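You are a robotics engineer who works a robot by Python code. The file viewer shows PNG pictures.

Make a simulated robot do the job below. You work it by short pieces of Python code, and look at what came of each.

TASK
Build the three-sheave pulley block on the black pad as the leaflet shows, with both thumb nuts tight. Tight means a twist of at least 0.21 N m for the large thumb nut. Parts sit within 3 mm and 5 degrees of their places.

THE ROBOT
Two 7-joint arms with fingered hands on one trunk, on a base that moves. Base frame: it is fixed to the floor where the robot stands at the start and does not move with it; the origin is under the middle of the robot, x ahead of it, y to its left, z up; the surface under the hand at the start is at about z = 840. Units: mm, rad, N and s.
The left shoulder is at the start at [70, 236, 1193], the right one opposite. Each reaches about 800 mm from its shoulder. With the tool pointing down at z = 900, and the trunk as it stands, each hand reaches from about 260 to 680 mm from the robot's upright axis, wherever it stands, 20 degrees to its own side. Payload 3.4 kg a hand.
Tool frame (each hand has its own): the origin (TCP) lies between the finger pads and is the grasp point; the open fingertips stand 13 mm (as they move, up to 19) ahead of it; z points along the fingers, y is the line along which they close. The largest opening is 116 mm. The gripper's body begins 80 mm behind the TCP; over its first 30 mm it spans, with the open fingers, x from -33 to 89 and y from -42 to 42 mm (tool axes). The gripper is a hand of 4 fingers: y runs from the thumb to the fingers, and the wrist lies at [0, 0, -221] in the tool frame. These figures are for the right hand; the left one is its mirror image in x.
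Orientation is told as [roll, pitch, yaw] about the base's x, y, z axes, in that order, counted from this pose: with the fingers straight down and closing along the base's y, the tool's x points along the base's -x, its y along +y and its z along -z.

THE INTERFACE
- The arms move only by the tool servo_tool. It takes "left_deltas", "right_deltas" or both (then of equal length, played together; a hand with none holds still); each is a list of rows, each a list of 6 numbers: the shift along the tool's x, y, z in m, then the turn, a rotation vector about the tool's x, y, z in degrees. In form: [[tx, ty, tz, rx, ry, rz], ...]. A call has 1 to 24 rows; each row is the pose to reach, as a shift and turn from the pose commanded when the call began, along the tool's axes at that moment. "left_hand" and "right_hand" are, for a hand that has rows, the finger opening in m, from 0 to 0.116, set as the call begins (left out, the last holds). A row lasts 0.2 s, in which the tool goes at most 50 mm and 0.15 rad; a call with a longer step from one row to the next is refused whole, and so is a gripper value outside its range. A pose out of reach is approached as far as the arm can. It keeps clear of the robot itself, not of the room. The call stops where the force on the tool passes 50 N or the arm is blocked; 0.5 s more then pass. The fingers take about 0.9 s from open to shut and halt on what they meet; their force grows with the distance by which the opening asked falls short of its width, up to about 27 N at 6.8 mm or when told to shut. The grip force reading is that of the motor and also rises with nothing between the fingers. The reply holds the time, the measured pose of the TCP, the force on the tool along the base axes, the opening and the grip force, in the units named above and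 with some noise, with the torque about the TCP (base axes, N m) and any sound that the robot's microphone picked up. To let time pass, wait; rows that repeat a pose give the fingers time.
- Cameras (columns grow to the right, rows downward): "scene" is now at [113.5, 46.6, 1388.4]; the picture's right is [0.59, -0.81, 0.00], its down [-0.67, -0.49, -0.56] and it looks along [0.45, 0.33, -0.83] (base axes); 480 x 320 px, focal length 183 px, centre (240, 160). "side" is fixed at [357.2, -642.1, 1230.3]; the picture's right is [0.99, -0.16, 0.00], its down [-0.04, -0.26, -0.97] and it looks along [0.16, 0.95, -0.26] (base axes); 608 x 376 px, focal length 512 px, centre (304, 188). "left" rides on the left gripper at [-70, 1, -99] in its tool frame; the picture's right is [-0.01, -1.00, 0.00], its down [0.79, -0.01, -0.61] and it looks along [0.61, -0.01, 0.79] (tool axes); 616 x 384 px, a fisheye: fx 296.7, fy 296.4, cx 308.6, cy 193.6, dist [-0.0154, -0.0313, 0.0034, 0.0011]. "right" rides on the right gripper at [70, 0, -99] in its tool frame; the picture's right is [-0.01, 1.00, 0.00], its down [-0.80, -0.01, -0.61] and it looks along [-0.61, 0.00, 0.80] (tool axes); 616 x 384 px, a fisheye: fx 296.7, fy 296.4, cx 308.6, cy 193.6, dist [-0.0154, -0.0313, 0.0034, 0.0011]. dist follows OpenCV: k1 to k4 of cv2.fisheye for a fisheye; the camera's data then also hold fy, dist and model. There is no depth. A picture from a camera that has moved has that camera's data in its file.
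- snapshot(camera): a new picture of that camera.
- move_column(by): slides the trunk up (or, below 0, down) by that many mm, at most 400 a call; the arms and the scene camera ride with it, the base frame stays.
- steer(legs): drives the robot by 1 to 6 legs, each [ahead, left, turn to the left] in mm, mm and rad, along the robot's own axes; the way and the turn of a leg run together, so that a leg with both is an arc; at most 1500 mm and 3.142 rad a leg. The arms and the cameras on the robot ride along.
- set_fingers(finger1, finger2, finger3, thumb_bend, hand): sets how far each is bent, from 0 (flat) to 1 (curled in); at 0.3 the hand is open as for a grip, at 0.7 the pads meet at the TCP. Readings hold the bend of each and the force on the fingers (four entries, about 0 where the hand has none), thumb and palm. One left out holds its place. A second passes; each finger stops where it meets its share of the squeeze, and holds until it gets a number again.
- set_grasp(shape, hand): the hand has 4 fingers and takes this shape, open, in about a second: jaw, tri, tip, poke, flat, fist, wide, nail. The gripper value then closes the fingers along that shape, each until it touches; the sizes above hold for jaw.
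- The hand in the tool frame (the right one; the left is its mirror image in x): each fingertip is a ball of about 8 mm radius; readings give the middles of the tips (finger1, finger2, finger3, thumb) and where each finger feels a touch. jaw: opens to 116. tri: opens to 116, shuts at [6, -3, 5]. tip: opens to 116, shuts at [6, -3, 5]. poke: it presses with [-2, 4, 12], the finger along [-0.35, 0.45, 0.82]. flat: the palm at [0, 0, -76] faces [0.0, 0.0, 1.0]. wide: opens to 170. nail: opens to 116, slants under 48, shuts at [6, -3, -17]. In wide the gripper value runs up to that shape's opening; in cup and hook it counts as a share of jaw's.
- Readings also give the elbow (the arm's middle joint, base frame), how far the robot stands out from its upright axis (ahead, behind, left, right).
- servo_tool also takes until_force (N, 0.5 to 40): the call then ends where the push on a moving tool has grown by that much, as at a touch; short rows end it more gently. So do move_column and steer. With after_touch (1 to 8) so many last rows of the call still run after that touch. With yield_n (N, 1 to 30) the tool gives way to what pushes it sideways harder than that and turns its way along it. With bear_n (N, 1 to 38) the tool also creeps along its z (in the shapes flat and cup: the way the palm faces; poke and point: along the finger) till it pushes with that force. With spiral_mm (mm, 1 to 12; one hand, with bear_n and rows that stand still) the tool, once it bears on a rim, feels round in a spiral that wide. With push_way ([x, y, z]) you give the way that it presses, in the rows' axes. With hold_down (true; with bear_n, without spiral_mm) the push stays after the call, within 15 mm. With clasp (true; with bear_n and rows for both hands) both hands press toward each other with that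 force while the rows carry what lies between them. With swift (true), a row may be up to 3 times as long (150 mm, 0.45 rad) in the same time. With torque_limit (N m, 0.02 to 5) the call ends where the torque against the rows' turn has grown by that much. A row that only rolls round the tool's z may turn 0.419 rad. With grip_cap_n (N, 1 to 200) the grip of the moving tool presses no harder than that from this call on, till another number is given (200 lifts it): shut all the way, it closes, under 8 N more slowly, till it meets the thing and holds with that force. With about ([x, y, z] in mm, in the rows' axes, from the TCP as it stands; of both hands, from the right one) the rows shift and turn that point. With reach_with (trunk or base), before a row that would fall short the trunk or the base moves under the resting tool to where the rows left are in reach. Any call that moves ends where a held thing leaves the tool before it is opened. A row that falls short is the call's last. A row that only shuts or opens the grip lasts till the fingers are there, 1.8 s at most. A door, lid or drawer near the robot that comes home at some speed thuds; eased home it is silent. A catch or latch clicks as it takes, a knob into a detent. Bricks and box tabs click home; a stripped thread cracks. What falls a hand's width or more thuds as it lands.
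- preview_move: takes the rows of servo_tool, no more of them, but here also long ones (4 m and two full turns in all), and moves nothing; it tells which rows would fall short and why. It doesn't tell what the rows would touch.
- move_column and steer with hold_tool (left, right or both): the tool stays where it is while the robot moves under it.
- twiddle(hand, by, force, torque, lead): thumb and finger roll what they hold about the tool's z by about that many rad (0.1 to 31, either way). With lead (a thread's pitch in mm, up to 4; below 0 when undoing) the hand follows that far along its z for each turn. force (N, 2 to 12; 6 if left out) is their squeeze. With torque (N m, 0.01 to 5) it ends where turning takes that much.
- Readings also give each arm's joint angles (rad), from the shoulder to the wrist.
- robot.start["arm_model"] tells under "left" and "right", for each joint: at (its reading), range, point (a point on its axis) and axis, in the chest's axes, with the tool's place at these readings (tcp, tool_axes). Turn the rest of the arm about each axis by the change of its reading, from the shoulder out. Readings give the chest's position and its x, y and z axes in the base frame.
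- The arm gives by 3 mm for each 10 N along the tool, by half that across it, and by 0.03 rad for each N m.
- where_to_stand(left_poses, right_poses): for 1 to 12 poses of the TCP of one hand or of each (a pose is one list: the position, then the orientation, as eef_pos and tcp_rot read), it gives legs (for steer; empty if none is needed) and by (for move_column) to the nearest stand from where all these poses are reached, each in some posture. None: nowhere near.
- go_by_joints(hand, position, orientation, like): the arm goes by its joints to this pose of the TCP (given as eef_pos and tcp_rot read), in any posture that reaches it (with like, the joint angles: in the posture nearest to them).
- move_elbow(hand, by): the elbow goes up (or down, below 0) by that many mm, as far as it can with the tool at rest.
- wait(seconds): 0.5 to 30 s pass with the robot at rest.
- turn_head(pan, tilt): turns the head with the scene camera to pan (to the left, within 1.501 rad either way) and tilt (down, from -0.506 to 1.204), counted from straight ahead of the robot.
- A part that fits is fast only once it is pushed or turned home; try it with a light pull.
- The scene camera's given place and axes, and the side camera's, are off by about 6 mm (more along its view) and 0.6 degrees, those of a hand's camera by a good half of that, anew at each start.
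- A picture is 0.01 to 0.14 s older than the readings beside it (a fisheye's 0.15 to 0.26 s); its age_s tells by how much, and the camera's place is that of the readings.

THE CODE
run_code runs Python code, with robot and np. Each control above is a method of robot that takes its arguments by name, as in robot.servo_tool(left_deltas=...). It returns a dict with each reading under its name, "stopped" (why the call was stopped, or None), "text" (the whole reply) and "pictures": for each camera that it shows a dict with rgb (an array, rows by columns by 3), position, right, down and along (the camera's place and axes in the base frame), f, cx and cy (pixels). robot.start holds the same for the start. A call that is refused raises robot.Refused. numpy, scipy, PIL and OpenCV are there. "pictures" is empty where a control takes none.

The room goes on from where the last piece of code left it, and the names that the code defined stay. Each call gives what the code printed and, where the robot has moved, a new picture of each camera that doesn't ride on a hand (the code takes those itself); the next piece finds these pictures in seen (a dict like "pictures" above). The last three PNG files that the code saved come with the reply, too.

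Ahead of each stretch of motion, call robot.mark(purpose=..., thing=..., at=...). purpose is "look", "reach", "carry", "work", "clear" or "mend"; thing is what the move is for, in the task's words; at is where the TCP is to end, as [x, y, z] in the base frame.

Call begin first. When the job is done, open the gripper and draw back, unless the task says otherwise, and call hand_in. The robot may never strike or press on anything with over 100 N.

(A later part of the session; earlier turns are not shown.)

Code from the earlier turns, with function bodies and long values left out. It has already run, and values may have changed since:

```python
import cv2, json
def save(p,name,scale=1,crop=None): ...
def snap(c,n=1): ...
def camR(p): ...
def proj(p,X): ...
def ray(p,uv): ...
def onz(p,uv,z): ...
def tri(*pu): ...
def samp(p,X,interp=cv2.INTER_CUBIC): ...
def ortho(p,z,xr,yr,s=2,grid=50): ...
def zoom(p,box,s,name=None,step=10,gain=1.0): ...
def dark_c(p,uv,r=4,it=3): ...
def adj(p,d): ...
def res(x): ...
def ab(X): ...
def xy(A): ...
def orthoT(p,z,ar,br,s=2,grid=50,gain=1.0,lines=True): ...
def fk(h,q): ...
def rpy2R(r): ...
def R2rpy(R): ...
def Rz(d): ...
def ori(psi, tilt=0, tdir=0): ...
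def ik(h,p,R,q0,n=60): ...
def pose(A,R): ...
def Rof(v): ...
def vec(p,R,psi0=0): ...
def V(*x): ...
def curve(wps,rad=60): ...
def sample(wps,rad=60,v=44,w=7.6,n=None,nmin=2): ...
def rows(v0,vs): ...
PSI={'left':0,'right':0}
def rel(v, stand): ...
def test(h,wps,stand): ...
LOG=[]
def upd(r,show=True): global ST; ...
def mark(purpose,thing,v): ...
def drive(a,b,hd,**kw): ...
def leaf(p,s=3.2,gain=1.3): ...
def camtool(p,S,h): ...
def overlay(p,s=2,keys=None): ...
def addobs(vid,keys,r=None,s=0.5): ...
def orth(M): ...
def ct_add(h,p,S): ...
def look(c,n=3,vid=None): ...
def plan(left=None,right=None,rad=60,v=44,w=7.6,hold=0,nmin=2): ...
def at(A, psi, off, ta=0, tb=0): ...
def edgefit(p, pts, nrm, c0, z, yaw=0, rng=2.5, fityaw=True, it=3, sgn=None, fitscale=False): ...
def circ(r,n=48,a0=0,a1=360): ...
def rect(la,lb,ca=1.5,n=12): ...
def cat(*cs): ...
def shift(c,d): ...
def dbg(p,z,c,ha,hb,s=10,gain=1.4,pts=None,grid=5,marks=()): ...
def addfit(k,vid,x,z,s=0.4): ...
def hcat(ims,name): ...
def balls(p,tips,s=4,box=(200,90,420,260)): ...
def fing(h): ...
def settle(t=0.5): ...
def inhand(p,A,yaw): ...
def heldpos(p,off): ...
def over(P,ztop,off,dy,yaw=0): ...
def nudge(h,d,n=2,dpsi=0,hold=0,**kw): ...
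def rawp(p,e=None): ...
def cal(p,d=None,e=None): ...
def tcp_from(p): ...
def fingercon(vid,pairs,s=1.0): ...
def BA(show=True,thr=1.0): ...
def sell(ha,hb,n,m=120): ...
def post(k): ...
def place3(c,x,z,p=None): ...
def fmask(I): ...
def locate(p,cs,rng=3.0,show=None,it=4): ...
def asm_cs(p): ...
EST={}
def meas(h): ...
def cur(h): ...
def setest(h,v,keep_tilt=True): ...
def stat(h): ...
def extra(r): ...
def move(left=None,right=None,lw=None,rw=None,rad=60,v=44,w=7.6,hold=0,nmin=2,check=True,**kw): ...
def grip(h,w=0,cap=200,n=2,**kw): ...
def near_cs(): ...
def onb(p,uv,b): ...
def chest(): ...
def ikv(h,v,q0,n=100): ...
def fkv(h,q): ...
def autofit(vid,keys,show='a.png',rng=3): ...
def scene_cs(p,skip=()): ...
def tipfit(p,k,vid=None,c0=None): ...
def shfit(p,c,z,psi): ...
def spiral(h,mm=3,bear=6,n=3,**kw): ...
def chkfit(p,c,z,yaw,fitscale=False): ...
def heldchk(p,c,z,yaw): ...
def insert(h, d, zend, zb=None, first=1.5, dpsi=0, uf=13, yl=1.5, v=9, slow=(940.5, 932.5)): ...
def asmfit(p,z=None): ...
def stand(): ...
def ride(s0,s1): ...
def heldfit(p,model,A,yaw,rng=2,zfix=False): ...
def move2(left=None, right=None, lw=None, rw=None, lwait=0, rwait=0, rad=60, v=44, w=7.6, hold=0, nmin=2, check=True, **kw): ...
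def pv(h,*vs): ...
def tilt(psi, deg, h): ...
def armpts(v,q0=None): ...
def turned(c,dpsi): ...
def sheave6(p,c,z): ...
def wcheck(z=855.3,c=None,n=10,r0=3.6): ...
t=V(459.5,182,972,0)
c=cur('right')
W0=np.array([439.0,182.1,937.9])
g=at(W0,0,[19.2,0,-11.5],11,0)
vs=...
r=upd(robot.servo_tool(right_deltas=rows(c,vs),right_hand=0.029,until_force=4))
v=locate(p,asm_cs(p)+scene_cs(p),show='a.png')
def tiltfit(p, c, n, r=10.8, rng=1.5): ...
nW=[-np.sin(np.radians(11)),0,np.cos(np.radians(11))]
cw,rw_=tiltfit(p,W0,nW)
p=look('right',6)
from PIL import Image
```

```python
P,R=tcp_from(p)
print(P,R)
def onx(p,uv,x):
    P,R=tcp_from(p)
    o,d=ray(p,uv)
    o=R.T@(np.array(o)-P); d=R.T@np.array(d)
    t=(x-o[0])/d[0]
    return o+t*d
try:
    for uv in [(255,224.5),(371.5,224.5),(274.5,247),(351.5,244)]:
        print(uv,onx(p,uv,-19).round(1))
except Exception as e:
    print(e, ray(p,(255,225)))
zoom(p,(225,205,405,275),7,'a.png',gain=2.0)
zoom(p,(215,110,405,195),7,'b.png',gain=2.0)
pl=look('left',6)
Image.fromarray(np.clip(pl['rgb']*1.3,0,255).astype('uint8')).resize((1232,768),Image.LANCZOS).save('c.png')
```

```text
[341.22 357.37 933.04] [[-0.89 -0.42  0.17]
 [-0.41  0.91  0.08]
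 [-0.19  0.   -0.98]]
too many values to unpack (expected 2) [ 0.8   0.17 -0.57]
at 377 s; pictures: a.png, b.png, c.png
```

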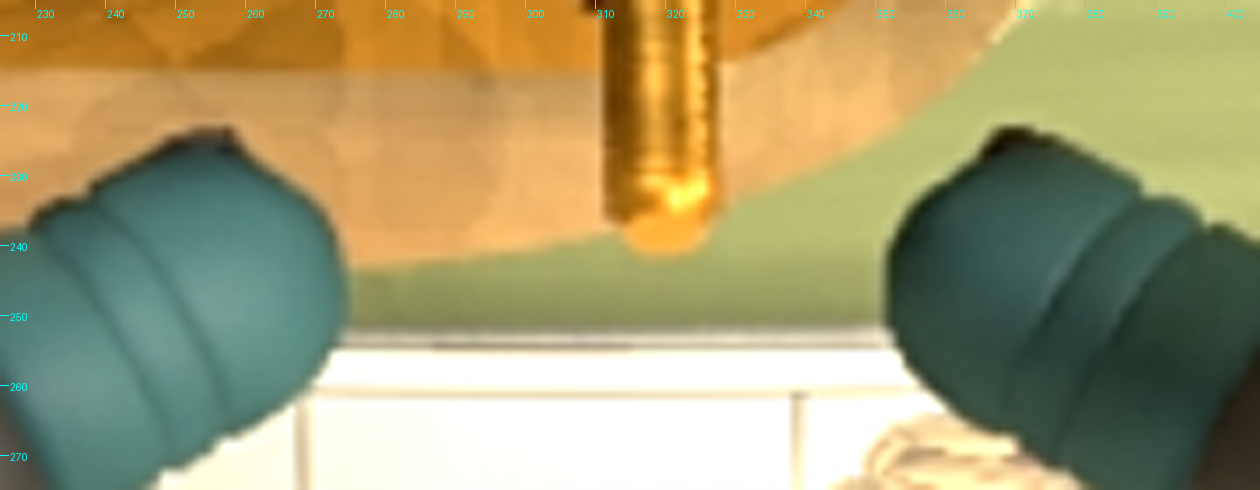

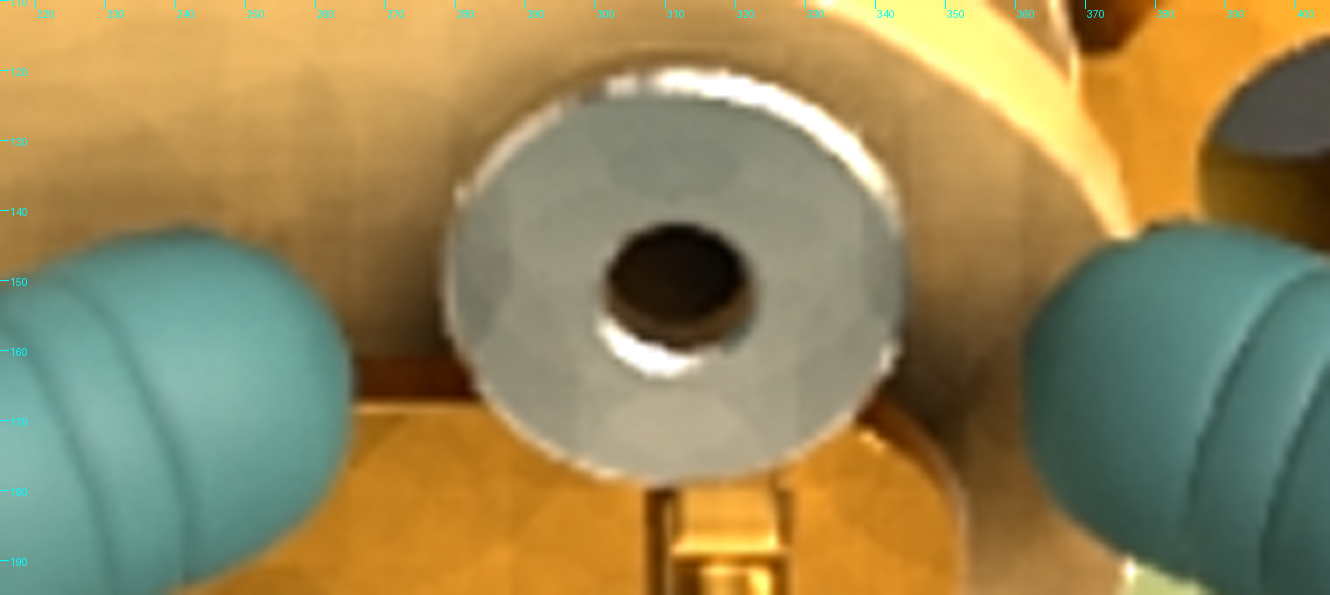

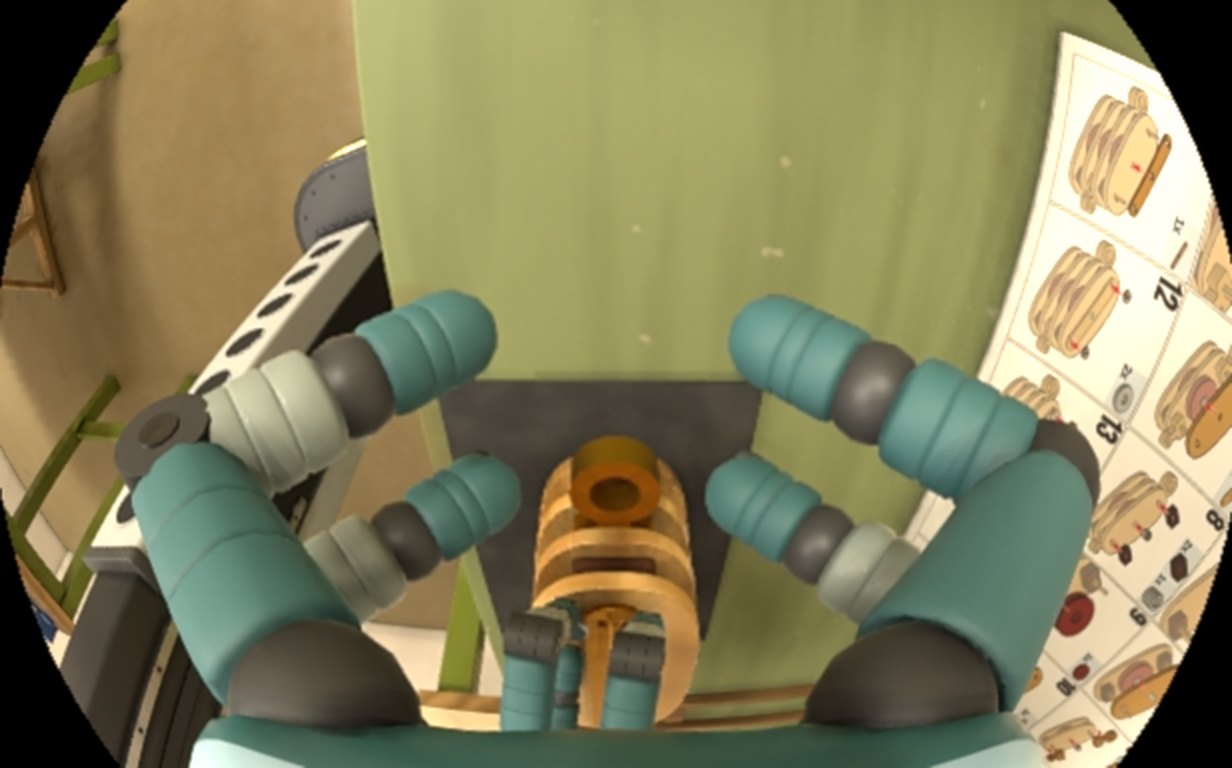

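```python
def onx(p,uv,x):
    P,R=tcp_from(p)
    o=np.array(p['position'],float); d=ray(p,uv)
    o=R.T@(o-P); d=R.T@np.array(d)
    t=(x-o[0])/d[0]
    return o+t*d
for uv in [(257.5,223.5),(255,223.3),(258.8,226.5),(265,230),(270,234),(273,240),(274.5,247),(273,253),(268,260),(369,223.3),(365,227),(358,232),(353,238),(351.5,244),(353,255)]:
    print(uv,onx(p,uv,-19).round(1))
print()
for uv in [(265,163),(361,162),(241,143),(383,141.5)]:
    print(uv,onx(p,uv,19.4).round(1))
```

```text
(257.5, 223.5) [-19.  -23.6  -3.9]
(255, 223.3) [-19.  -24.7  -3.8]
(258.8, 226.5) [-19.  -22.7  -5.8]
(265, 230) [-19.  -19.7  -8. ]
(270, 234) [-19.  -17.3 -10.4]
(273, 240) [-19.  -15.7 -14. ]
(274.5, 247) [-19.  -14.7 -17.9]
(273, 253) [-19.  -15.1 -21.2]
(268, 260) [-19.  -16.7 -24.9]
(369, 223.3) [-19.   25.9  -4.3]
(365, 227) [-19.   23.7  -6.6]
(358, 232) [-19.   20.2  -9.6]
(353, 238) [-19.   17.7 -13.1]
(351.5, 244) [-19.   16.7 -16.6]
(353, 255) [-19.   16.7 -22.6]

(265, 163) [ 19.4 -15.  -15.8]
(361, 162) [ 19.4  16.8 -15.5]
(241, 143) [ 19.4 -26.1  -0.8]
(383, 141.5) [19.4 27.7 -0.3]
at 377 s; pictures: none, as the robot has not moved
```

```python
ks=[(k,type(x).__name__) for k,x in globals().items() if not k.startswith('_') and not callable(x) and type(x).__name__ not in ('module',)]
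print([k for k,t in ks if t=='dict'])
print([(k,len(globals()[k])) for k,t in ks if t=='list'])
for k,t in ks:
    x=globals()[k]
    if t=='dict' and 'rgb' in x:
        try:
            P_,R_=tcp_from(x); print(k,x.get('cam'),np.round(ab(P_),1), x.get('time'))
        except Exception as e: print(k,x.get('cam'))
print(LAST['text'] if 'LAST' in globals() else None)
```

```text
['seen', 'r', 'P0', 'picks', 'man', 'X0', 'sig', 'W', 'C0', 'AM', 'q', 'ST', 'PSI', 'P1', 'CAL', 'VIEWS', 'Pn', 'FT', 'CT', 'NOM', 'p', 'YAW', 'POST', 'l', 'ZFIX', 'EST', 'sd', 'pr', 'pl', 'LB', 'p8', 'ps', 'pd', 'p2', 'L', 'qs', 'qd', 'p3']
[('obs', 116), ('names', 36), ('cams', 4), ('pu', 3), ('rp', 7), ('lp', 5), ('LOG', 150), ('OBS', 226), ('GROUPS', 11), ('EXTRA', 6), ('ims', 4), ('tips', 4), ('wp', 4), ('vs', 10), ('seq', 13), ('vsL', 6), ('vsR', 6), ('nW', 3)]
q right [481.9 186.5 969.8] None
p right [459.7 181.2 933. ] None
sd side
pr right [691.4 -94.1 960.8] None
pl left [461.6 359.9 984. ] None
p8 right [458.2 113.2 879.7] None
ps scene
pd side
p2 right [460.3  18.3 983.3] None
qs scene
qd side
p3 left [461.9 110.7 935.8] None
None
at 377 s; pictures: none, as the robot has not moved
```

```python
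print(type(LOG[-1]), (LOG[-1].keys() if isinstance(LOG[-1],dict) else LOG[-1]))
for e in LOG[-26:]:
    if isinstance(e,dict):
        try:
            rr=e['right'] if 'right' in e else e
            print(e.get('time'), {k:(np.round(x,1).tolist() if isinstance(x,(list,np.ndarray,float)) else x) for k,x in rr.items() if k in ('eef_pos','opening','grip_force','force','gripper','tips','finger_force')} )
        except Exception as ex: print(ex)
print(LOG[-1]['text'] if isinstance(LOG[-1],dict) and 'text' in LOG[-1] else '')
```

```text
<class 'dict'> dict_keys(['stopped', 'text', 'clock', 'left_eef_pos', 'left_tcp_rot', 'left_ft_force', 'left_ft_torque', 'left_width', 'left_grip_force', 'left_shape', 'left_bend', 'left_finger forces', 'left_fingertips', 'left_joint angles', 'left_elbow', 'right_eef_pos', 'right_tcp_rot', 'right_ft_force', 'right_ft_torque', 'right_width', 'right_grip_force', 'right_shape', 'right_bend', 'right_finger forces', 'right_fingertips', 'right_joint angles', 'right_elbow', "right joints allow a turn about the tool's z of", 'trunk travel left (down, up)', 'robot x, y, heading', 'stands out', 'chest position', 'chest axes', 'head pan, tilt'])
None {}
None {}
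None {}
None {}
None {}
None {}
None {}
None {}
None {}
None {}
None {}
None {}
None {}
None {}
None {}
None {}
None {}
None {}
None {}
None {}
None {}
None {}
None {}
None {}
None {}
None {}
clock: 376.9
left_eef_pos: [266.7, 519.2, 984.1]
left_tcp_rot: [-0.004, 0.008, 1.998]
left_ft_force: [0.0, -0.3, -0.1]
left_ft_torque: [-0.01, -0.01, 0.02]
left_width: 41.2
left_grip_force: 0.1
left_shape: nail
left_bend: [0.59, 0.6, 0.6, 0.48]
left_finger forces: [0.1, 0.0, 0.0, 0.0, 0.0, 0.1]
left_fingertips: [[-19.1, 27.0, -15.0], [19.0, 26.7, -15.8], [19.1, -27.2, -14.6], [-18.2, -26.2, -14.5]]
left_joint angles: [0.972, 1.206, -1.319, 2.231, -1.925, 1.445, 0.768]
left_elbow: [-30.6, 589.5, 1251.9]
right_eef_pos: [341.8, 357.8, 931.2]
right_tcp_rot: [0.003, -0.19, 0.435]
right_ft_force: [-0.5, 1.1, -0.2]
right_ft_torque: [-0.02, -0.02, -0.01]
right_width: 30.0
right_grip_force: 0.0
right_shape: nail
right_bend: [0.64, 0.64, 0.63, 0.48]
right_finger forces: [0.1, 0.0, 0.0, 0.0, 0.0, 0.0]
right_fingertips: [[19.9, 23.1, -16.9], [-19.2, 23.1, -17.1], [-18.9, -23.5, -17.3], [18.9, -23.1, -18.1]]
right_joint angles: [1.388, -0.016, -1.958, 1.792, 1.127, -1.349, 0.609]
right_elbow: [524.7, 157.3, 1255.6]
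right joints allow a turn about the tool's z of: [3.316, -3.665]
trunk travel left (down, up): [-825.0, 115.0]
robot x, y, heading: [133.8, 108.0, 0.678]
stands out: [440.0, 263.0, 550.0, 295.0]
chest position: [137.6, 110.8, 1314.9]
chest axes: [[0.7797, 0.6262, -0.0023], [-0.6262, 0.7797, -0.0014], [0.0009, 0.0026, 1.0]]
head pan, tilt: [0.0, 1.052]
at 377 s; pictures: none, as the robot has not moved
```

```python
for e in LOG[-30:]:
    print(e['clock'], e['right_shape'], np.round(ab(np.array(e['right_eef_pos'])),1), np.round(e['right_tcp_rot'],2),'w',e['right_width'],'g',e['right_grip_force'],'F',e['right_ft_force'],'ff',e['right_finger forces'][:4], 'tips',e['right_fingertips'][0],e['right_fingertips'][3], e['right_fingertips'][1][1], e['right_fingertips'][2][1])
```

```text
314.3 tip [ 760.5 -202.1  868.6] [-0.   -0.14  0.43] w 0.0 g 20.1 F [0.0, 0.4, 1.8] ff [0.1, 0.0, 0.0, 0.0] tips [18.8, 2.8, 4.1] [17.4, -6.7, 3.6] 4.3 -4.1
318.6 tip [ 682.  -183.6  890.3] [0. 0. 2.] w 0.0 g 19.9 F [-0.5, 0.6, 0.2] ff [0.0, 0.0, 0.1, 0.1] tips [18.8, 2.8, 4.1] [19.4, -6.9, 3.6] 4.3 -4.1
322.7 tip [ 681.9 -183.4  890.5] [0. 0. 2.] w 0.0 g 20.2 F [0.3, -0.3, -0.3] ff [0.1, 0.0, 0.0, 0.0] tips [18.8, 2.8, 4.1] [19.4, -6.9, 3.6] 4.3 -4.1
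323.6 tip [ 682.2 -183.4  890.2] [0. 0. 2.] w 0.0 g 19.8 F [0.2, 0.3, -0.1] ff [0.1, 0.0, 0.1, 0.0] tips [18.8, 2.8, 4.1] [19.4, -6.9, 3.6] 4.3 -4.1
324.5 nail [ 681.8 -183.5  890.5] [0. 0. 2.] w 113.6 g 0.1 F [0.1, 0.6, 0.3] ff [0.0, 0.0, 0.1, 0.0] tips [18.9, 59.4, 6.8] [19.7, -64.1, 5.4] 60.6 -62.4
327.2 nail [ 684.5 -184.9  864.7] [0. 0. 2.] w 31.7 g 0.0 F [-0.3, 0.6, 0.2] ff [0.1, 0.1, 0.0, 0.0] tips [18.8, 24.2, -16.5] [18.6, -24.5, -17.1] 24.3 -24.3
329.3 nail [ 684.8 -185.   864.7] [0. 0. 2.] w 31.7 g 0.0 F [0.7, -0.2, 0.6] ff [0.1, 0.0, 0.0, 0.0] tips [18.8, 24.2, -16.5] [18.6, -24.5, -17.1] 24.3 -24.3
330.4 nail [ 684.8 -185.   864.8] [0. 0. 2.] w 31.7 g 0.1 F [-0.1, 0.6, -0.1] ff [0.0, 0.0, 0.0, 0.0] tips [18.8, 24.2, -16.5] [18.6, -24.5, -17.1] 24.3 -24.3
332.5 nail [ 684.7 -185.2  864.8] [-0.  0.  2.] w 31.7 g 0.1 F [-0.2, 0.6, 0.1] ff [0.0, 0.1, 0.0, 0.0] tips [18.8, 24.2, -16.5] [18.6, -24.5, -17.1] 24.3 -24.3
333.9 nail [ 684.3 -185.2  837.8] [0. 0. 2.] w 31.7 g 0.1 F [-0.2, -0.4, 0.5] ff [0.0, 0.1, 0.0, 0.0] tips [18.8, 24.2, -16.5] [18.6, -24.5, -17.1] 24.3 -24.3
337.0 nail [ 684.1 -185.3  837.6] [0. 0. 2.] w 31.7 g 0.1 F [-0.5, 0.5, -0.9] ff [0.0, 0.0, 0.0, 0.0] tips [18.8, 24.2, -16.5] [18.6, -24.5, -17.1] 24.3 -24.3
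340.6 nail [ 684.  -185.3  837.7] [0. 0. 2.] w 31.7 g 0.0 F [-0.1, 0.5, -0.9] ff [0.0, 0.0, 0.1, 0.0] tips [18.8, 24.2, -16.5] [18.6, -24.5, -17.1] 24.3 -24.3
344.8 nail [ 682.5 -185.4  836.8] [-0.  0.  2.] w 31.7 g 0.0 F [0.3, 0.0, 1.4] ff [0.1, 0.1, 0.1, 0.0] tips [18.8, 24.2, -16.5] [18.6, -24.5, -17.1] 24.3 -24.3
345.9 nail [ 683.2 -183.9  831.1] [-0.  0.  2.] w 31.8 g 0.2 F [0.6, 0.0, 2.5] ff [0.7, 1.3, 0.6, 0.0] tips [18.8, 24.2, -16.5] [18.6, -24.5, -17.1] 24.3 -24.3
347.3 nail [ 683.1 -183.9  830.6] [-0.  0.  2.] w 10.1 g 5.3 F [-0.2, 0.4, 1.3] ff [0.2, 0.0, 0.1, 0.0] tips [19.0, 16.1, -18.1] [18.9, -16.7, -17.7] 7.7 -6.6
348.5 nail [ 683.1 -183.9  830.8] [0.   0.01 2.  ] w 8.9 g 5.0 F [0.2, -0.5, 4.2] ff [4.4, 0.0, 0.0, 0.1] tips [20.0, 13.4, -18.9] [19.5, -13.9, -19.3] 5.8 -6.1
350.6 nail [ 683.1 -186.1  864.2] [0. 0. 2.] w 8.5 g 5.0 F [-0.3, 0.4, 0.7] ff [2.6, 0.0, 0.0, 0.0] tips [18.9, 14.6, -17.8] [19.8, -13.7, -18.4] 5.8 -6.1
351.7 nail [ 670.6 -173.   904.6] [-0. -0.  2.] w 0.0 g 1.8 F [-0.8, -0.7, -0.1] ff [0.0, 0.1, 0.0, 0.0] tips [18.7, 8.0, -18.2] [19.3, -7.5, -17.9] 6.0 -6.5
352.6 tip [ 668.4 -172.3  905.5] [-0. -0.  2.] w 113.0 g 0.2 F [0.5, -0.7, -0.6] ff [0.0, 0.1, 0.1, 0.0] tips [18.9, 63.2, 4.8] [19.4, -63.1, 4.8] 61.5 -62.8
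356.0 tip [ 760.9 -259.1  889. ] [-0.   -0.11  0.43] w 33.8 g 0.0 F [0.0, -0.5, -0.8] ff [0.1, 0.1, 0.1, 0.0] tips [19.3, 24.6, 5.6] [19.0, -25.7, 4.5] 25.2 -24.8
357.7 tip [ 761.3 -255.9  860.8] [-0.   -0.11  0.43] w 27.1 g 0.0 F [0.1, -0.2, 0.7] ff [0.0, 0.0, 0.0, 0.0] tips [18.0, 22.9, 5.2] [17.8, -21.6, 4.6] 23.5 -22.7
359.5 tip [ 763.1 -256.   859.4] [-0.   -0.11  0.43] w 12.6 g 4.3 F [0.2, 0.3, 0.0] ff [4.7, 0.1, 0.1, 0.1] tips [19.2, 16.2, 3.9] [18.5, -15.8, 3.9] 6.0 -6.0
360.3 tip [ 763.2 -256.4  859.7] [-0.   -0.11  0.43] w 12.2 g 3.1 F [-0.4, -0.1, 0.0] ff [3.2, 0.1, 0.0, 0.1] tips [19.2, 16.2, 3.9] [19.8, -17.2, 4.2] 6.0 -7.0
362.3 tip [ 763.2 -256.4  859.7] [-0.   -0.11  0.43] w 12.2 g 3.0 F [0.2, -0.1, -0.1] ff [3.1, 0.0, 0.0, 0.0] tips [19.2, 16.2, 3.9] [19.8, -17.2, 4.2] 6.0 -7.0
363.6 tip [ 761.  -256.8  875.5] [-0.   -0.11  0.43] w 12.2 g 3.9 F [-1.0, -0.3, -0.5] ff [2.5, 0.0, 0.1, 0.0] tips [19.4, 16.0, 4.5] [19.8, -17.2, 4.2] 6.0 -7.0
368.9 tip [481.8 184.5 969.9] [-0.   -0.11  0.43] w 12.9 g 3.1 F [0.9, 0.0, -0.1] ff [1.9, 0.1, 0.0, 0.0] tips [19.3, 16.9, 4.1] [18.6, -16.3, 3.7] 6.0 -7.0
371.3 tip [482.5 181.  957.3] [-0.   -0.11  0.43] w 1.2 g 0.0 F [0.6, -0.8, -0.5] ff [0.5, 0.1, 0.0, 0.0] tips [19.4, 9.8, 3.8] [18.4, -11.0, 5.3] 7.5 -7.3
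373.4 tip [460.6 182.1 972.9] [-0.    0.    0.43] w 29.2 g 0.0 F [0.1, -0.4, 0.2] ff [0.0, 0.1, 0.1, 0.0] tips [19.2, 22.8, 4.3] [18.1, -23.6, 5.0] 23.1 -22.9
374.3 nail [460.5 181.9 972.9] [-0.    0.    0.43] w 115.6 g 0.1 F [0.6, 0.2, 0.8] ff [0.0, 0.0, 0.1, 0.0] tips [18.6, 64.3, 4.3] [18.7, -64.8, 5.9] 65.6 -64.5
376.9 nail [460.4 181.4 931.2] [ 0.   -0.19  0.44] w 30.0 g 0.0 F [-0.5, 1.1, -0.2] ff [0.1, 0.0, 0.0, 0.0] tips [19.9, 23.1, -16.9] [18.9, -23.1, -18.1] 23.1 -23.5
at 377 s; pictures: none, as the robot has not moved
```

```python
setest('right',v)
print(EST['right'])
tg=cur('right')+V(-0.4,-0.5,-2.0)
mark('reach','washer',tg)
move2(right=[tg],rw=26,nmin=2)
grip('right',0,10,n=8)
p=look('right',4)
zoom(p,(235,105,395,205),7,'a.png',gain=1.8)
print(LOG[-1]['text'][:0])
```

```text
[460.7  181.49 932.49  -0.02  11.     0.  ]
right t 377.6 [458.8, 181.1, 929.7, 0.1, 10.9, 0.2] F [-0.2  0.3 -1. ] T [ 0.01  0.04 -0.02] w 25.7 g 0.1 stop None
right t 380.1 [457.7, 180.4, 931.7, 0.0, 10.7, 0.1] F [-0.4  0.1  2.4] T [0.01 0.09 0.01] w 8.5 g 9.9 stop None
  nail tips [[19.6, 13.4, -19.0], [-19.3, 6.2, -17.4], [-19.1, -5.6, -18.6], [18.6, -13.2, -18.8]] bend [0.72, 0.76, 0.77, 0.48] ff [6.8, 0.0, 0.0, 0.1, 6.3, 0.0] [('right_touch', [[16.3, 11.2, -11.6], None, None, [19.8, -9.5, -11.8]])]
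at 380 s; pictures: scene, side, a.png
```

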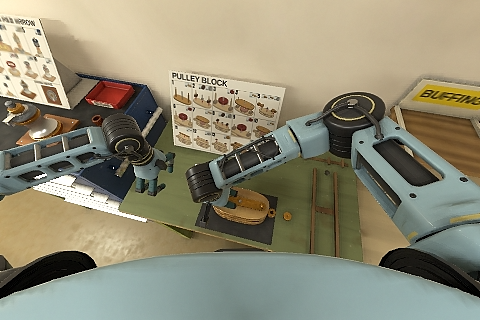

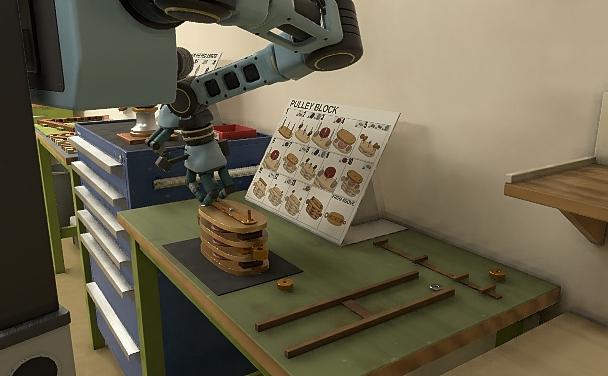

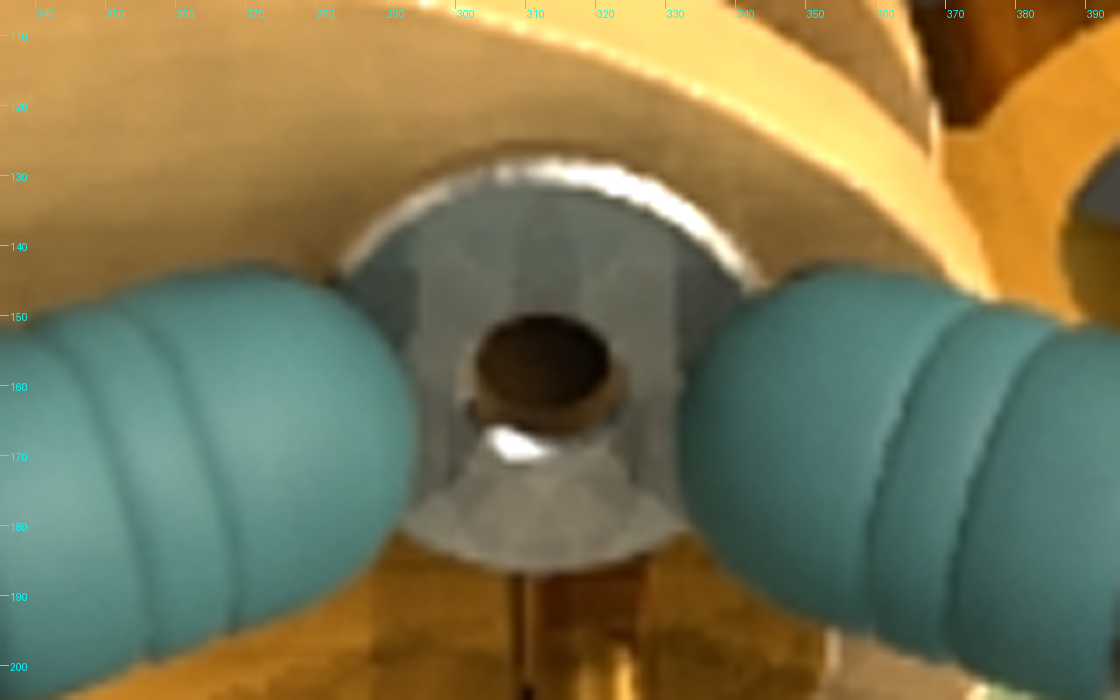

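```python
from scipy import ndimage as ndi
from scipy.optimize import least_squares
def ptool(p,X):
    P,R=tcp_from(p)
    return np.array([proj(p,P+R@x) for x in np.atleast_2d(X)])
def wdraw(p,c,tilt=0,name='a.png',box=(265,115,360,200),s=11,gain=1.8):
    from PIL import ImageDraw
    im=Image.fromarray(np.clip(np.asarray(p['rgb'],float)*gain,0,255).astype('uint8')).crop(box).resize(((box[2]-box[0])*s,(box[3]-box[1])*s),Image.BICUBIC)
    d=ImageDraw.Draw(im)
    t=np.radians(tilt); ex=np.array([np.cos(t),0,np.sin(t)]); ey=np.array([0,1,0.]); ez=np.cross(ex,ey)
    for r,dz,col in ((10.9,0,'red'),(3.6,0,'red'),(10.9,3.5,'yellow'),(3.6,3.5,'yellow')):
        th=np.linspace(0,2*np.pi,48,endpoint=False)
        X=np.array(c)+r*(np.outer(np.cos(th),ex)+np.outer(np.sin(th),ey))+dz*ez
        for u,w in ptool(p,X):
            x=(u+0.5-box[0])*s;y=(w+0.5-box[1])*s
            d.ellipse((x-1.5,y-1.5,x+1.5,y+1.5),fill=col)
    im.save(name)
print(ptool(p,[[18,0,-11.8]]))
wdraw(p,(17.8,-0.2,-11.8))
vv=locate(p,asm_cs(p)+scene_cs(p)); print(vv)
```

```text
[[310.23 159.91]]
  locate: e [ 1.2   0.3  -1.03 -0.    0.02  0.02] inliers 41 / 78
[458.99 181.31 930.35  -0.02  10.74   0.15]
at 380 s; pictures: a.png
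```

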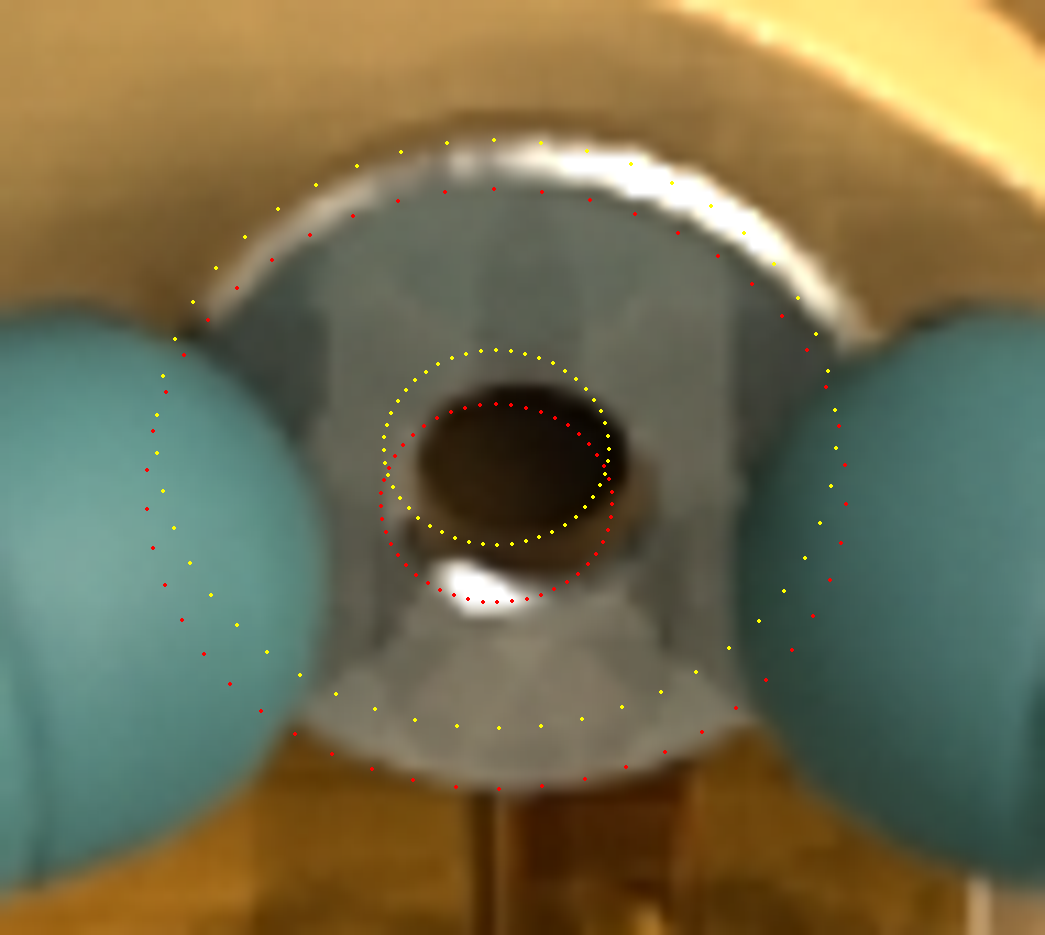

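```python
import time
setest('right',vv)
tg=cur('right')+V(0,0,5)
mark('carry','washer',tg)
move2(right=[tg],rw=0,nmin=2)
ps_=[]
for i in range(3):
    ps_.append(look('right',2)); 
    if i<2: time.sleep(0.6)
fing('right')
def crop(p,box=(265,115,360,200),s=5,gain=1.8):
    return Image.fromarray(np.clip(np.asarray(p['rgb'],float)*gain,0,255).astype('uint8')).crop(box).resize(((box[2]-box[0])*s,(box[3]-box[1])*s),Image.BICUBIC)
def strip(pp,name='a.png',**kw):
    ims=[crop(x,**kw) for x in pp]; W=sum(i.width for i in ims)
    o=Image.new('RGB',(W,ims[0].height)); x=0
    for i in ims: o.paste(i,(x,0)); x+=i.width
    o.save(name)
strip([p]+ps_,s=4)
```

```text
right t 380.9 [458.2, 179.8, 934.0, 0.0, 10.9, 0.1] F [ 0.6  0.4 -0.1] T [ 0.    0.01 -0.01] w 7.4 g 10.6 stop None
  nail tips [[19.7, 12.7, -19.8], [-19.5, 6.0, -18.9], [-19.5, -4.7, -18.8], [19.1, -13.0, -17.5]] bend [0.73, 0.77, 0.77, 0.48] ff [6.3, 0.0, 0.1, 0.1, 6.0, 0.0] [('right_touch', [[16.5, 10.2, -10.6], None, None, [18.2, -9.6, -10.2]])]
at 381 s; pictures: scene, side, a.png
```

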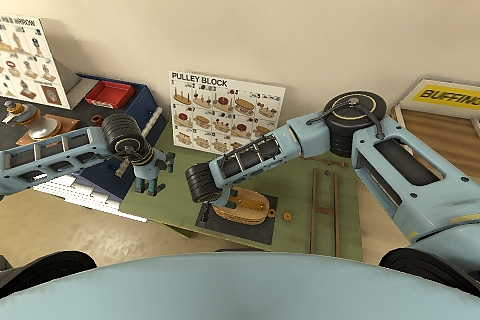

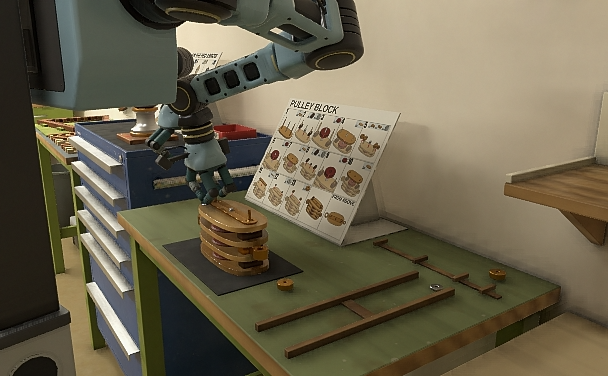

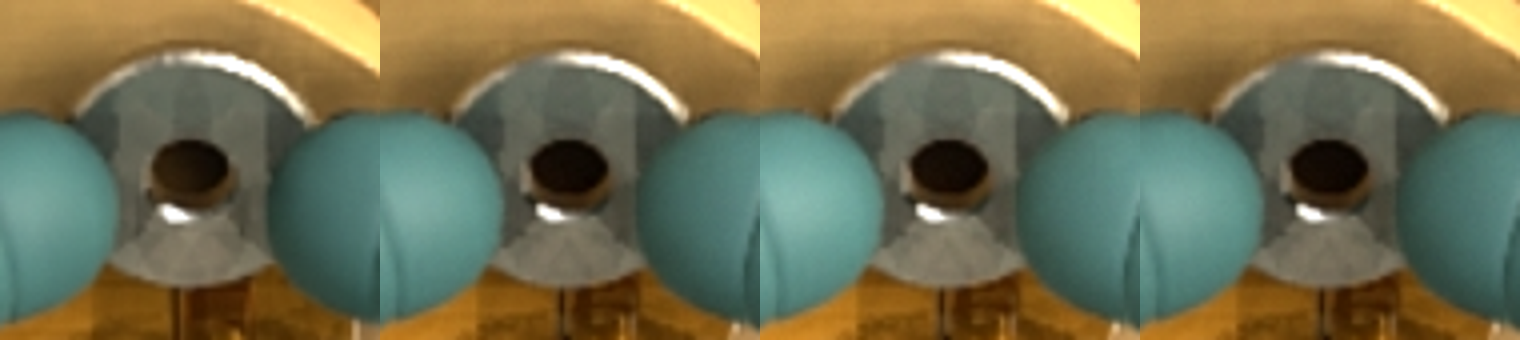

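```python
def tdirs(p,X):
    P,R=tcp_from(p)
    return np.array([proj(p,P+R@x) for x in X])
def wpts(c,tilt,r,dz,th,roll=0):
    t=np.radians(tilt); s=np.radians(roll)
    ex=np.array([np.cos(t),0,np.sin(t)]); ey=np.array([0,np.cos(s),np.sin(s)]); ez=np.cross(ex,ey)
    th=np.radians(th)
    return np.array(c)+r*(np.outer(np.cos(th),ex)+np.outer(np.sin(th),ey))+dz*ez
def gray(p): return np.asarray(p['rgb'],float)
def arcs(p,c,tilt=0):
    # measured image edge points for far outer top edge, near outer top edge, dark hole outline
    im=gray(p); out={}
    sat=(im[...,0]-im[...,2])/(im.sum(2)+30)
    lum=im.mean(2)
    def scan(img,r,dz,ths,sg,rng=1.3):
        pts=[]
        for th in ths:
            rr=np.linspace(r-rng,r+rng,41)
            X=np.array([wpts(c,tilt,q,dz,[th])[0] for q in rr]); uv=tdirs(p,X)
            g=ndi.map_coordinates(img,[uv[:,1],uv[:,0]],order=3,mode='nearest')
            d=ndi.gaussian_filter1d(g,2,order=1)*sg
            k=np.argmax(d[2:-2])+2
            den=d[k-1]-2*d[k]+d[k+1]; f=0.5*(d[k-1]-d[k+1])/den if den<0 else 0
            f=np.clip(f,-1,1)
            pts.append(uv[k]+f*(uv[k+1]-uv[k-1])/2)
        return np.array(pts)
    out['far']=scan(sat,10.9,0,np.arange(152,209,7),+1)
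    out['near']=scan(lum,10.7,0,np.arange(-49,50,7),+1,rng=1.0)
    out['holeN']=scan(lum,3.7,0,np.arange(-60,61,15),+1,rng=1.2)
    return out
pA=look('right',12)
r=robot.wait(seconds=1.0); upd(r,False) if True else None
pB=look('right',12)
print(stat('right')); fing('right')
for nm,q in (('pinched',p),('lifted',pA),('+1s',pB)):
    o=arcs(q,(18.2,0.6,-11.2))
    print(nm,{k:x.mean(0).round(2).tolist() for k,x in o.items()})
strip([p,pA,pB],s=5)
```

```text
right t 381.9 [458.6, 180.0, 934.7, 0.0, 10.9, 0.1] F [ 0.1  0.2 -0. ] T [-0.03 -0.01 -0.03] w 6.5 g 10.0 stop None
[458.64 180.03 934.74   0.02  10.94   0.14]
  nail tips [[18.6, 12.4, -18.1], [-19.5, 6.0, -18.9], [-19.5, -4.7, -18.8], [19.4, -12.4, -19.2]] bend [0.72, 0.77, 0.77, 0.48] ff [6.6, 0.1, 0.1, 0.0, 6.0, 0.0] [('right_touch', [[17.9, 11.0, -10.3], None, None, [17.8, -9.5, -10.7]])]
pinched {'far': [312.88, 185.4], 'near': [312.52, 134.37], 'holeN': [312.55, 151.52]}
lifted {'far': [312.07, 185.32], 'near': [311.76, 134.35], 'holeN': [311.81, 151.37]}
+1s {'far': [312.13, 184.93], 'near': [312.32, 133.75], 'holeN': [312.55, 150.96]}
at 382 s; pictures: scene, side, a.png
```

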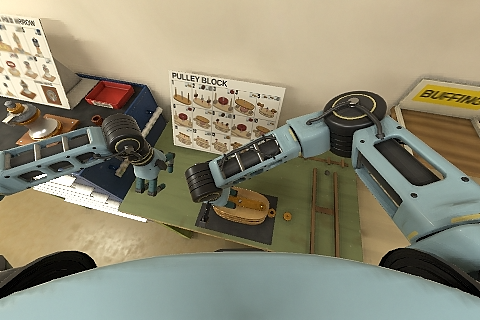

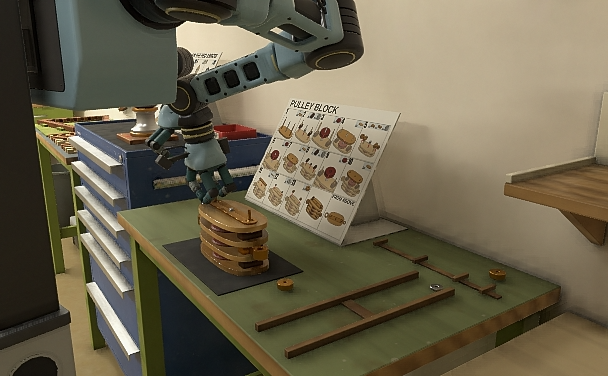

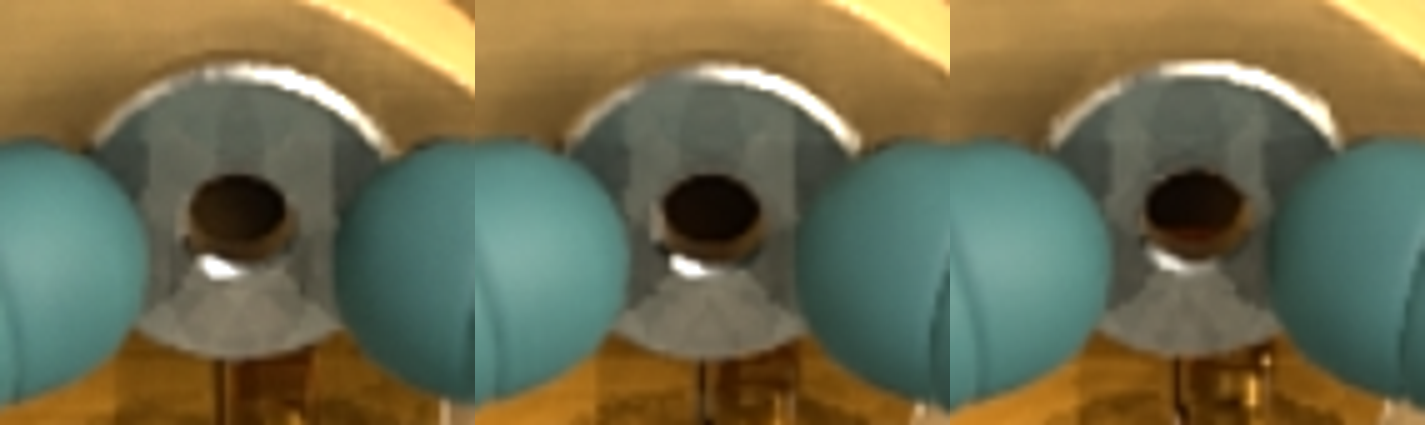

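```python
def wfit(p,c0=(18.0,0.6,-11.2),tilt=0,fixz=None,fixt=None,show=True):
    c=np.array(c0,float)
    for it in range(2):
        o=arcs(p,c,tilt)
        P,R=tcp_from(p); O=R.T@(np.array(p['position'],float)-P)
        D={k:np.array([R.T@ray(p,u) for u in x]) for k,x in o.items()}
        def res(q):
            cc=q[:3]; t=np.radians(q[3]); n=np.array([-np.sin(t),0,np.cos(t)]); out=[]
            for k,r in (('far',10.9),('near',10.9-q[4]),('holeN',q[5])):
                d=D[k]; s=((cc-O)@n)/(d@n); X=O+d*s[:,None]
                out+=list(np.linalg.norm(X-cc,axis=1)-r)
            out.append((q[2]-(c0[2] if fixz is None else fixz))*(0.05 if fixz is None else 10))
            out.append((q[3]-(0 if fixt is None else fixt))*(0.02 if fixt is None else 10))
            out.append(q[4]*0.3); out.append((q[5]-3.7)*0.3)
            return np.array(out)
        s=least_squares(res,[*c,tilt,0,3.7],loss='soft_l1',f_scale=0.1); c=s.x[:3]; tilt=s.x[3]
    if show: print('wfit',s.x.round(2),'rms',np.sqrt(np.mean(s.fun**2)).round(3))
    return s.x
for q in (p,pA,pB):
    wfit(q); wfit(q,fixz=-11.2,fixt=0)
vv=locate(pB,asm_cs(pB)+scene_cs(pB)); print(vv, cur('right'))
print(post('L'))
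wdraw(pB,wfit(pB,fixz=-11.2,fixt=0,show=False)[:3])
zoom(look('side',10),(190,170,240,220),18,'b.png',gain=1.5)
```

```text
wfit [ 19.03   0.27 -12.96   5.34   0.18   3.8 ] rms 0.102
wfit [ 17.13   0.3  -11.2    0.    -0.65   4.56] rms 0.295
wfit [ 18.45   0.44 -12.28   4.73   0.29   3.74] rms 0.079
wfit [ 17.1    0.47 -11.2    0.    -0.58   4.42] rms 0.249
wfit [ 18.19   1.13 -11.52   5.48   0.16   3.82] rms 0.078
wfit [ 17.33   1.12 -11.2    0.    -0.6    4.44] rms 0.187
  locate: e [ 1.2   0.41 -1.44  0.   -0.01  0.02] inliers 39 / 78
[459.17 180.75 934.05  -0.01  10.94   0.16] [458.79 180.94 935.02  -0.02  11.     0.  ]
[461.02 184.9 ]
at 382 s; pictures: a.png, b.png
```

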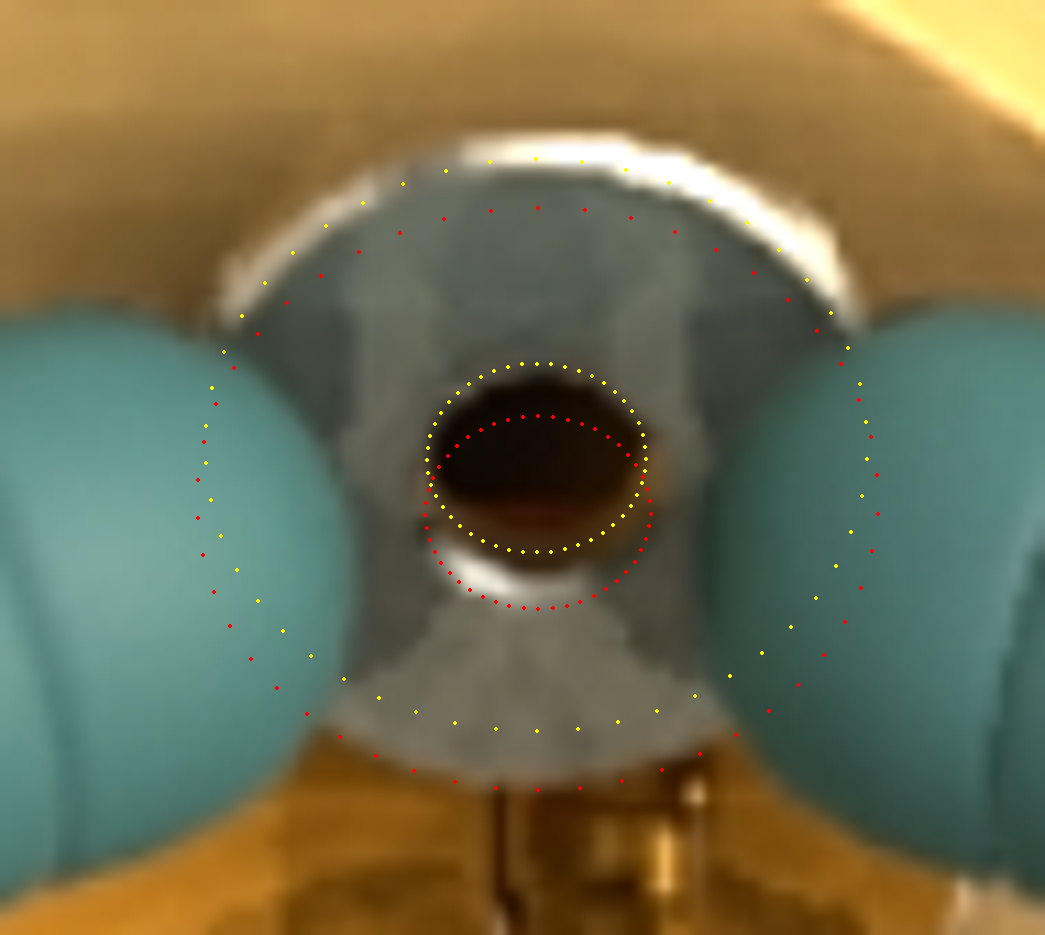

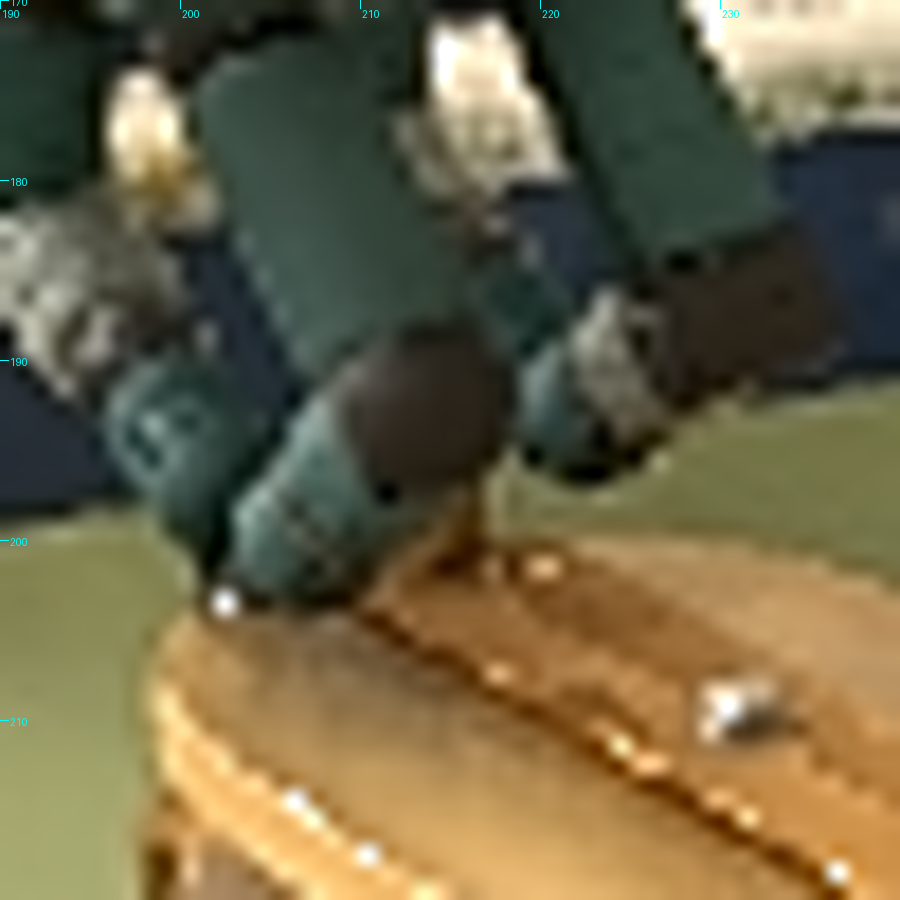

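```python
def go(h,vs,w=None,show=True,**kw):
    a={h+'_deltas':[list(map(float,x)) for x in rows(cur(h),vs)]}
    if w is not None: a[h+'_hand']=w/1000
    r=robot.servo_tool(**a,**kw); upd(r,False)
    if not r['stopped']:
        EST[h]=np.array(vs[-1],float); PSI[h]=vs[-1][3]
    else:
        print('STOPPED',r['stopped'])
    if show: stat(h); extra(r)
    return r
print(np.round(rows(cur('right'),[cur('right')+V(0,0,10)]),4))
setest('right',vv)
off=np.array([17.8,1.0,-12.0])
S=post('L'); v0=cur('right')
w0=np.array(v0[:3])+ab(Rof(v0)@off) if False else None
hov=at((S[0],S[1],962.5),0,off,ta=-2)
c0=ab(xy(v0[:3])+Rof(v0)@off); print('washer now',c0,'hover',hov)
wp=[at((c0[0]+0.5,c0[1]+0.3,c0[2]+10),0,off,ta=9),
    at((c0[0]+3,c0[1]+1.0,964.0),0,off,ta=5),
    at((S[0]-6,S[1]-0.7,964.5),0,off,ta=1),
    at((S[0],S[1],963.0),0,off,ta=-2),hov]
print(np.round(wp,1)); print(np.round(rows(v0,wp),4))
```

```text
[[-0.    0.   -0.01  0.    0.    0.  ]]
washer now [439.41 181.75 942.43] hover [478.39 183.9  949.89   0.    -2.     0.  ]
[[459.4 181.  943.4   0.    9.    0. ]
 [461.2 181.7 953.6   0.    5.    0. ]
 [473.  183.2 952.8   0.    1.    0. ]
 [478.4 183.9 950.4   0.   -2.    0. ]
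 [478.4 183.9 949.9   0.   -2.    0. ]]
[[-0.    0.   -0.01  0.    2.   -0.01]
 [-0.01  0.   -0.02  0.    6.   -0.01]
 [-0.02  0.   -0.02  0.   10.   -0.01]
 [-0.02  0.   -0.01  0.   13.   -0.01]
 [-0.02  0.   -0.01  0.   13.   -0.01]]
at 382 s; pictures: none, as the robot has not moved
```

```python
mark('carry','washer',hov)
wp=[wp[0],wp[1],wp[2],hov]
go('right',wp,w=0)
p=look('right',12); fing('right')
f=wfit(p)
vv=locate(p,asm_cs(p)+scene_cs(p)); print(vv)
zoom(p,(265,105,360,200),10,'a.png',gain=1.8)
zoom(look('side',10),(195,165,245,215),18,'b.png',gain=1.5)
pl=look('left',10); u=proj(pl,xy((S[0],S[1],957.4))); print(u)
zoom(pl,(int(u[0])-40,int(u[1])-40,int(u[0])+40,int(u[1])+40),11,'c.png',gain=1.5)
```

```text
STOPPED stopped in row 4 (right hand): the held thing left the tool; the commanded pose is now the measured one
right t 382.9 [459.1, 182.5, 950.7, -0.1, 5.8, 0.3] F [-1.1 -0.4  0.2] T [ 0.01 -0.04  0.  ] w 0.2 g 5.0 stop stopped in row 4 (right hand): the held thing left the tool; the commanded pose is now the measured one
['stopped in row 4 (right hand): the held thing left the tool; the commanded pose is now the measured one']
  nail tips [[18.6, 5.7, -17.1], [-18.8, 6.2, -15.6], [-19.0, -5.9, -15.9], [18.7, -7.8, -16.9]] bend [0.76, 0.76, 0.76, 0.53] ff [0.0, 0.0, 0.1, 0.1, 0.1, 0.0] []
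wfit [ 53.98   0.33 -68.73 -28.41   4.04   1.7 ] rms 0.763
  locate: e [ 4.01  0.22  0.21 -0.01 -0.03  0.01] inliers 23 / 56
[462.35 182.74 950.23  -0.08   5.9    0.32]
[307.84 323.36]
at 383 s; pictures: scene, side, a.png, b.png, c.png
```

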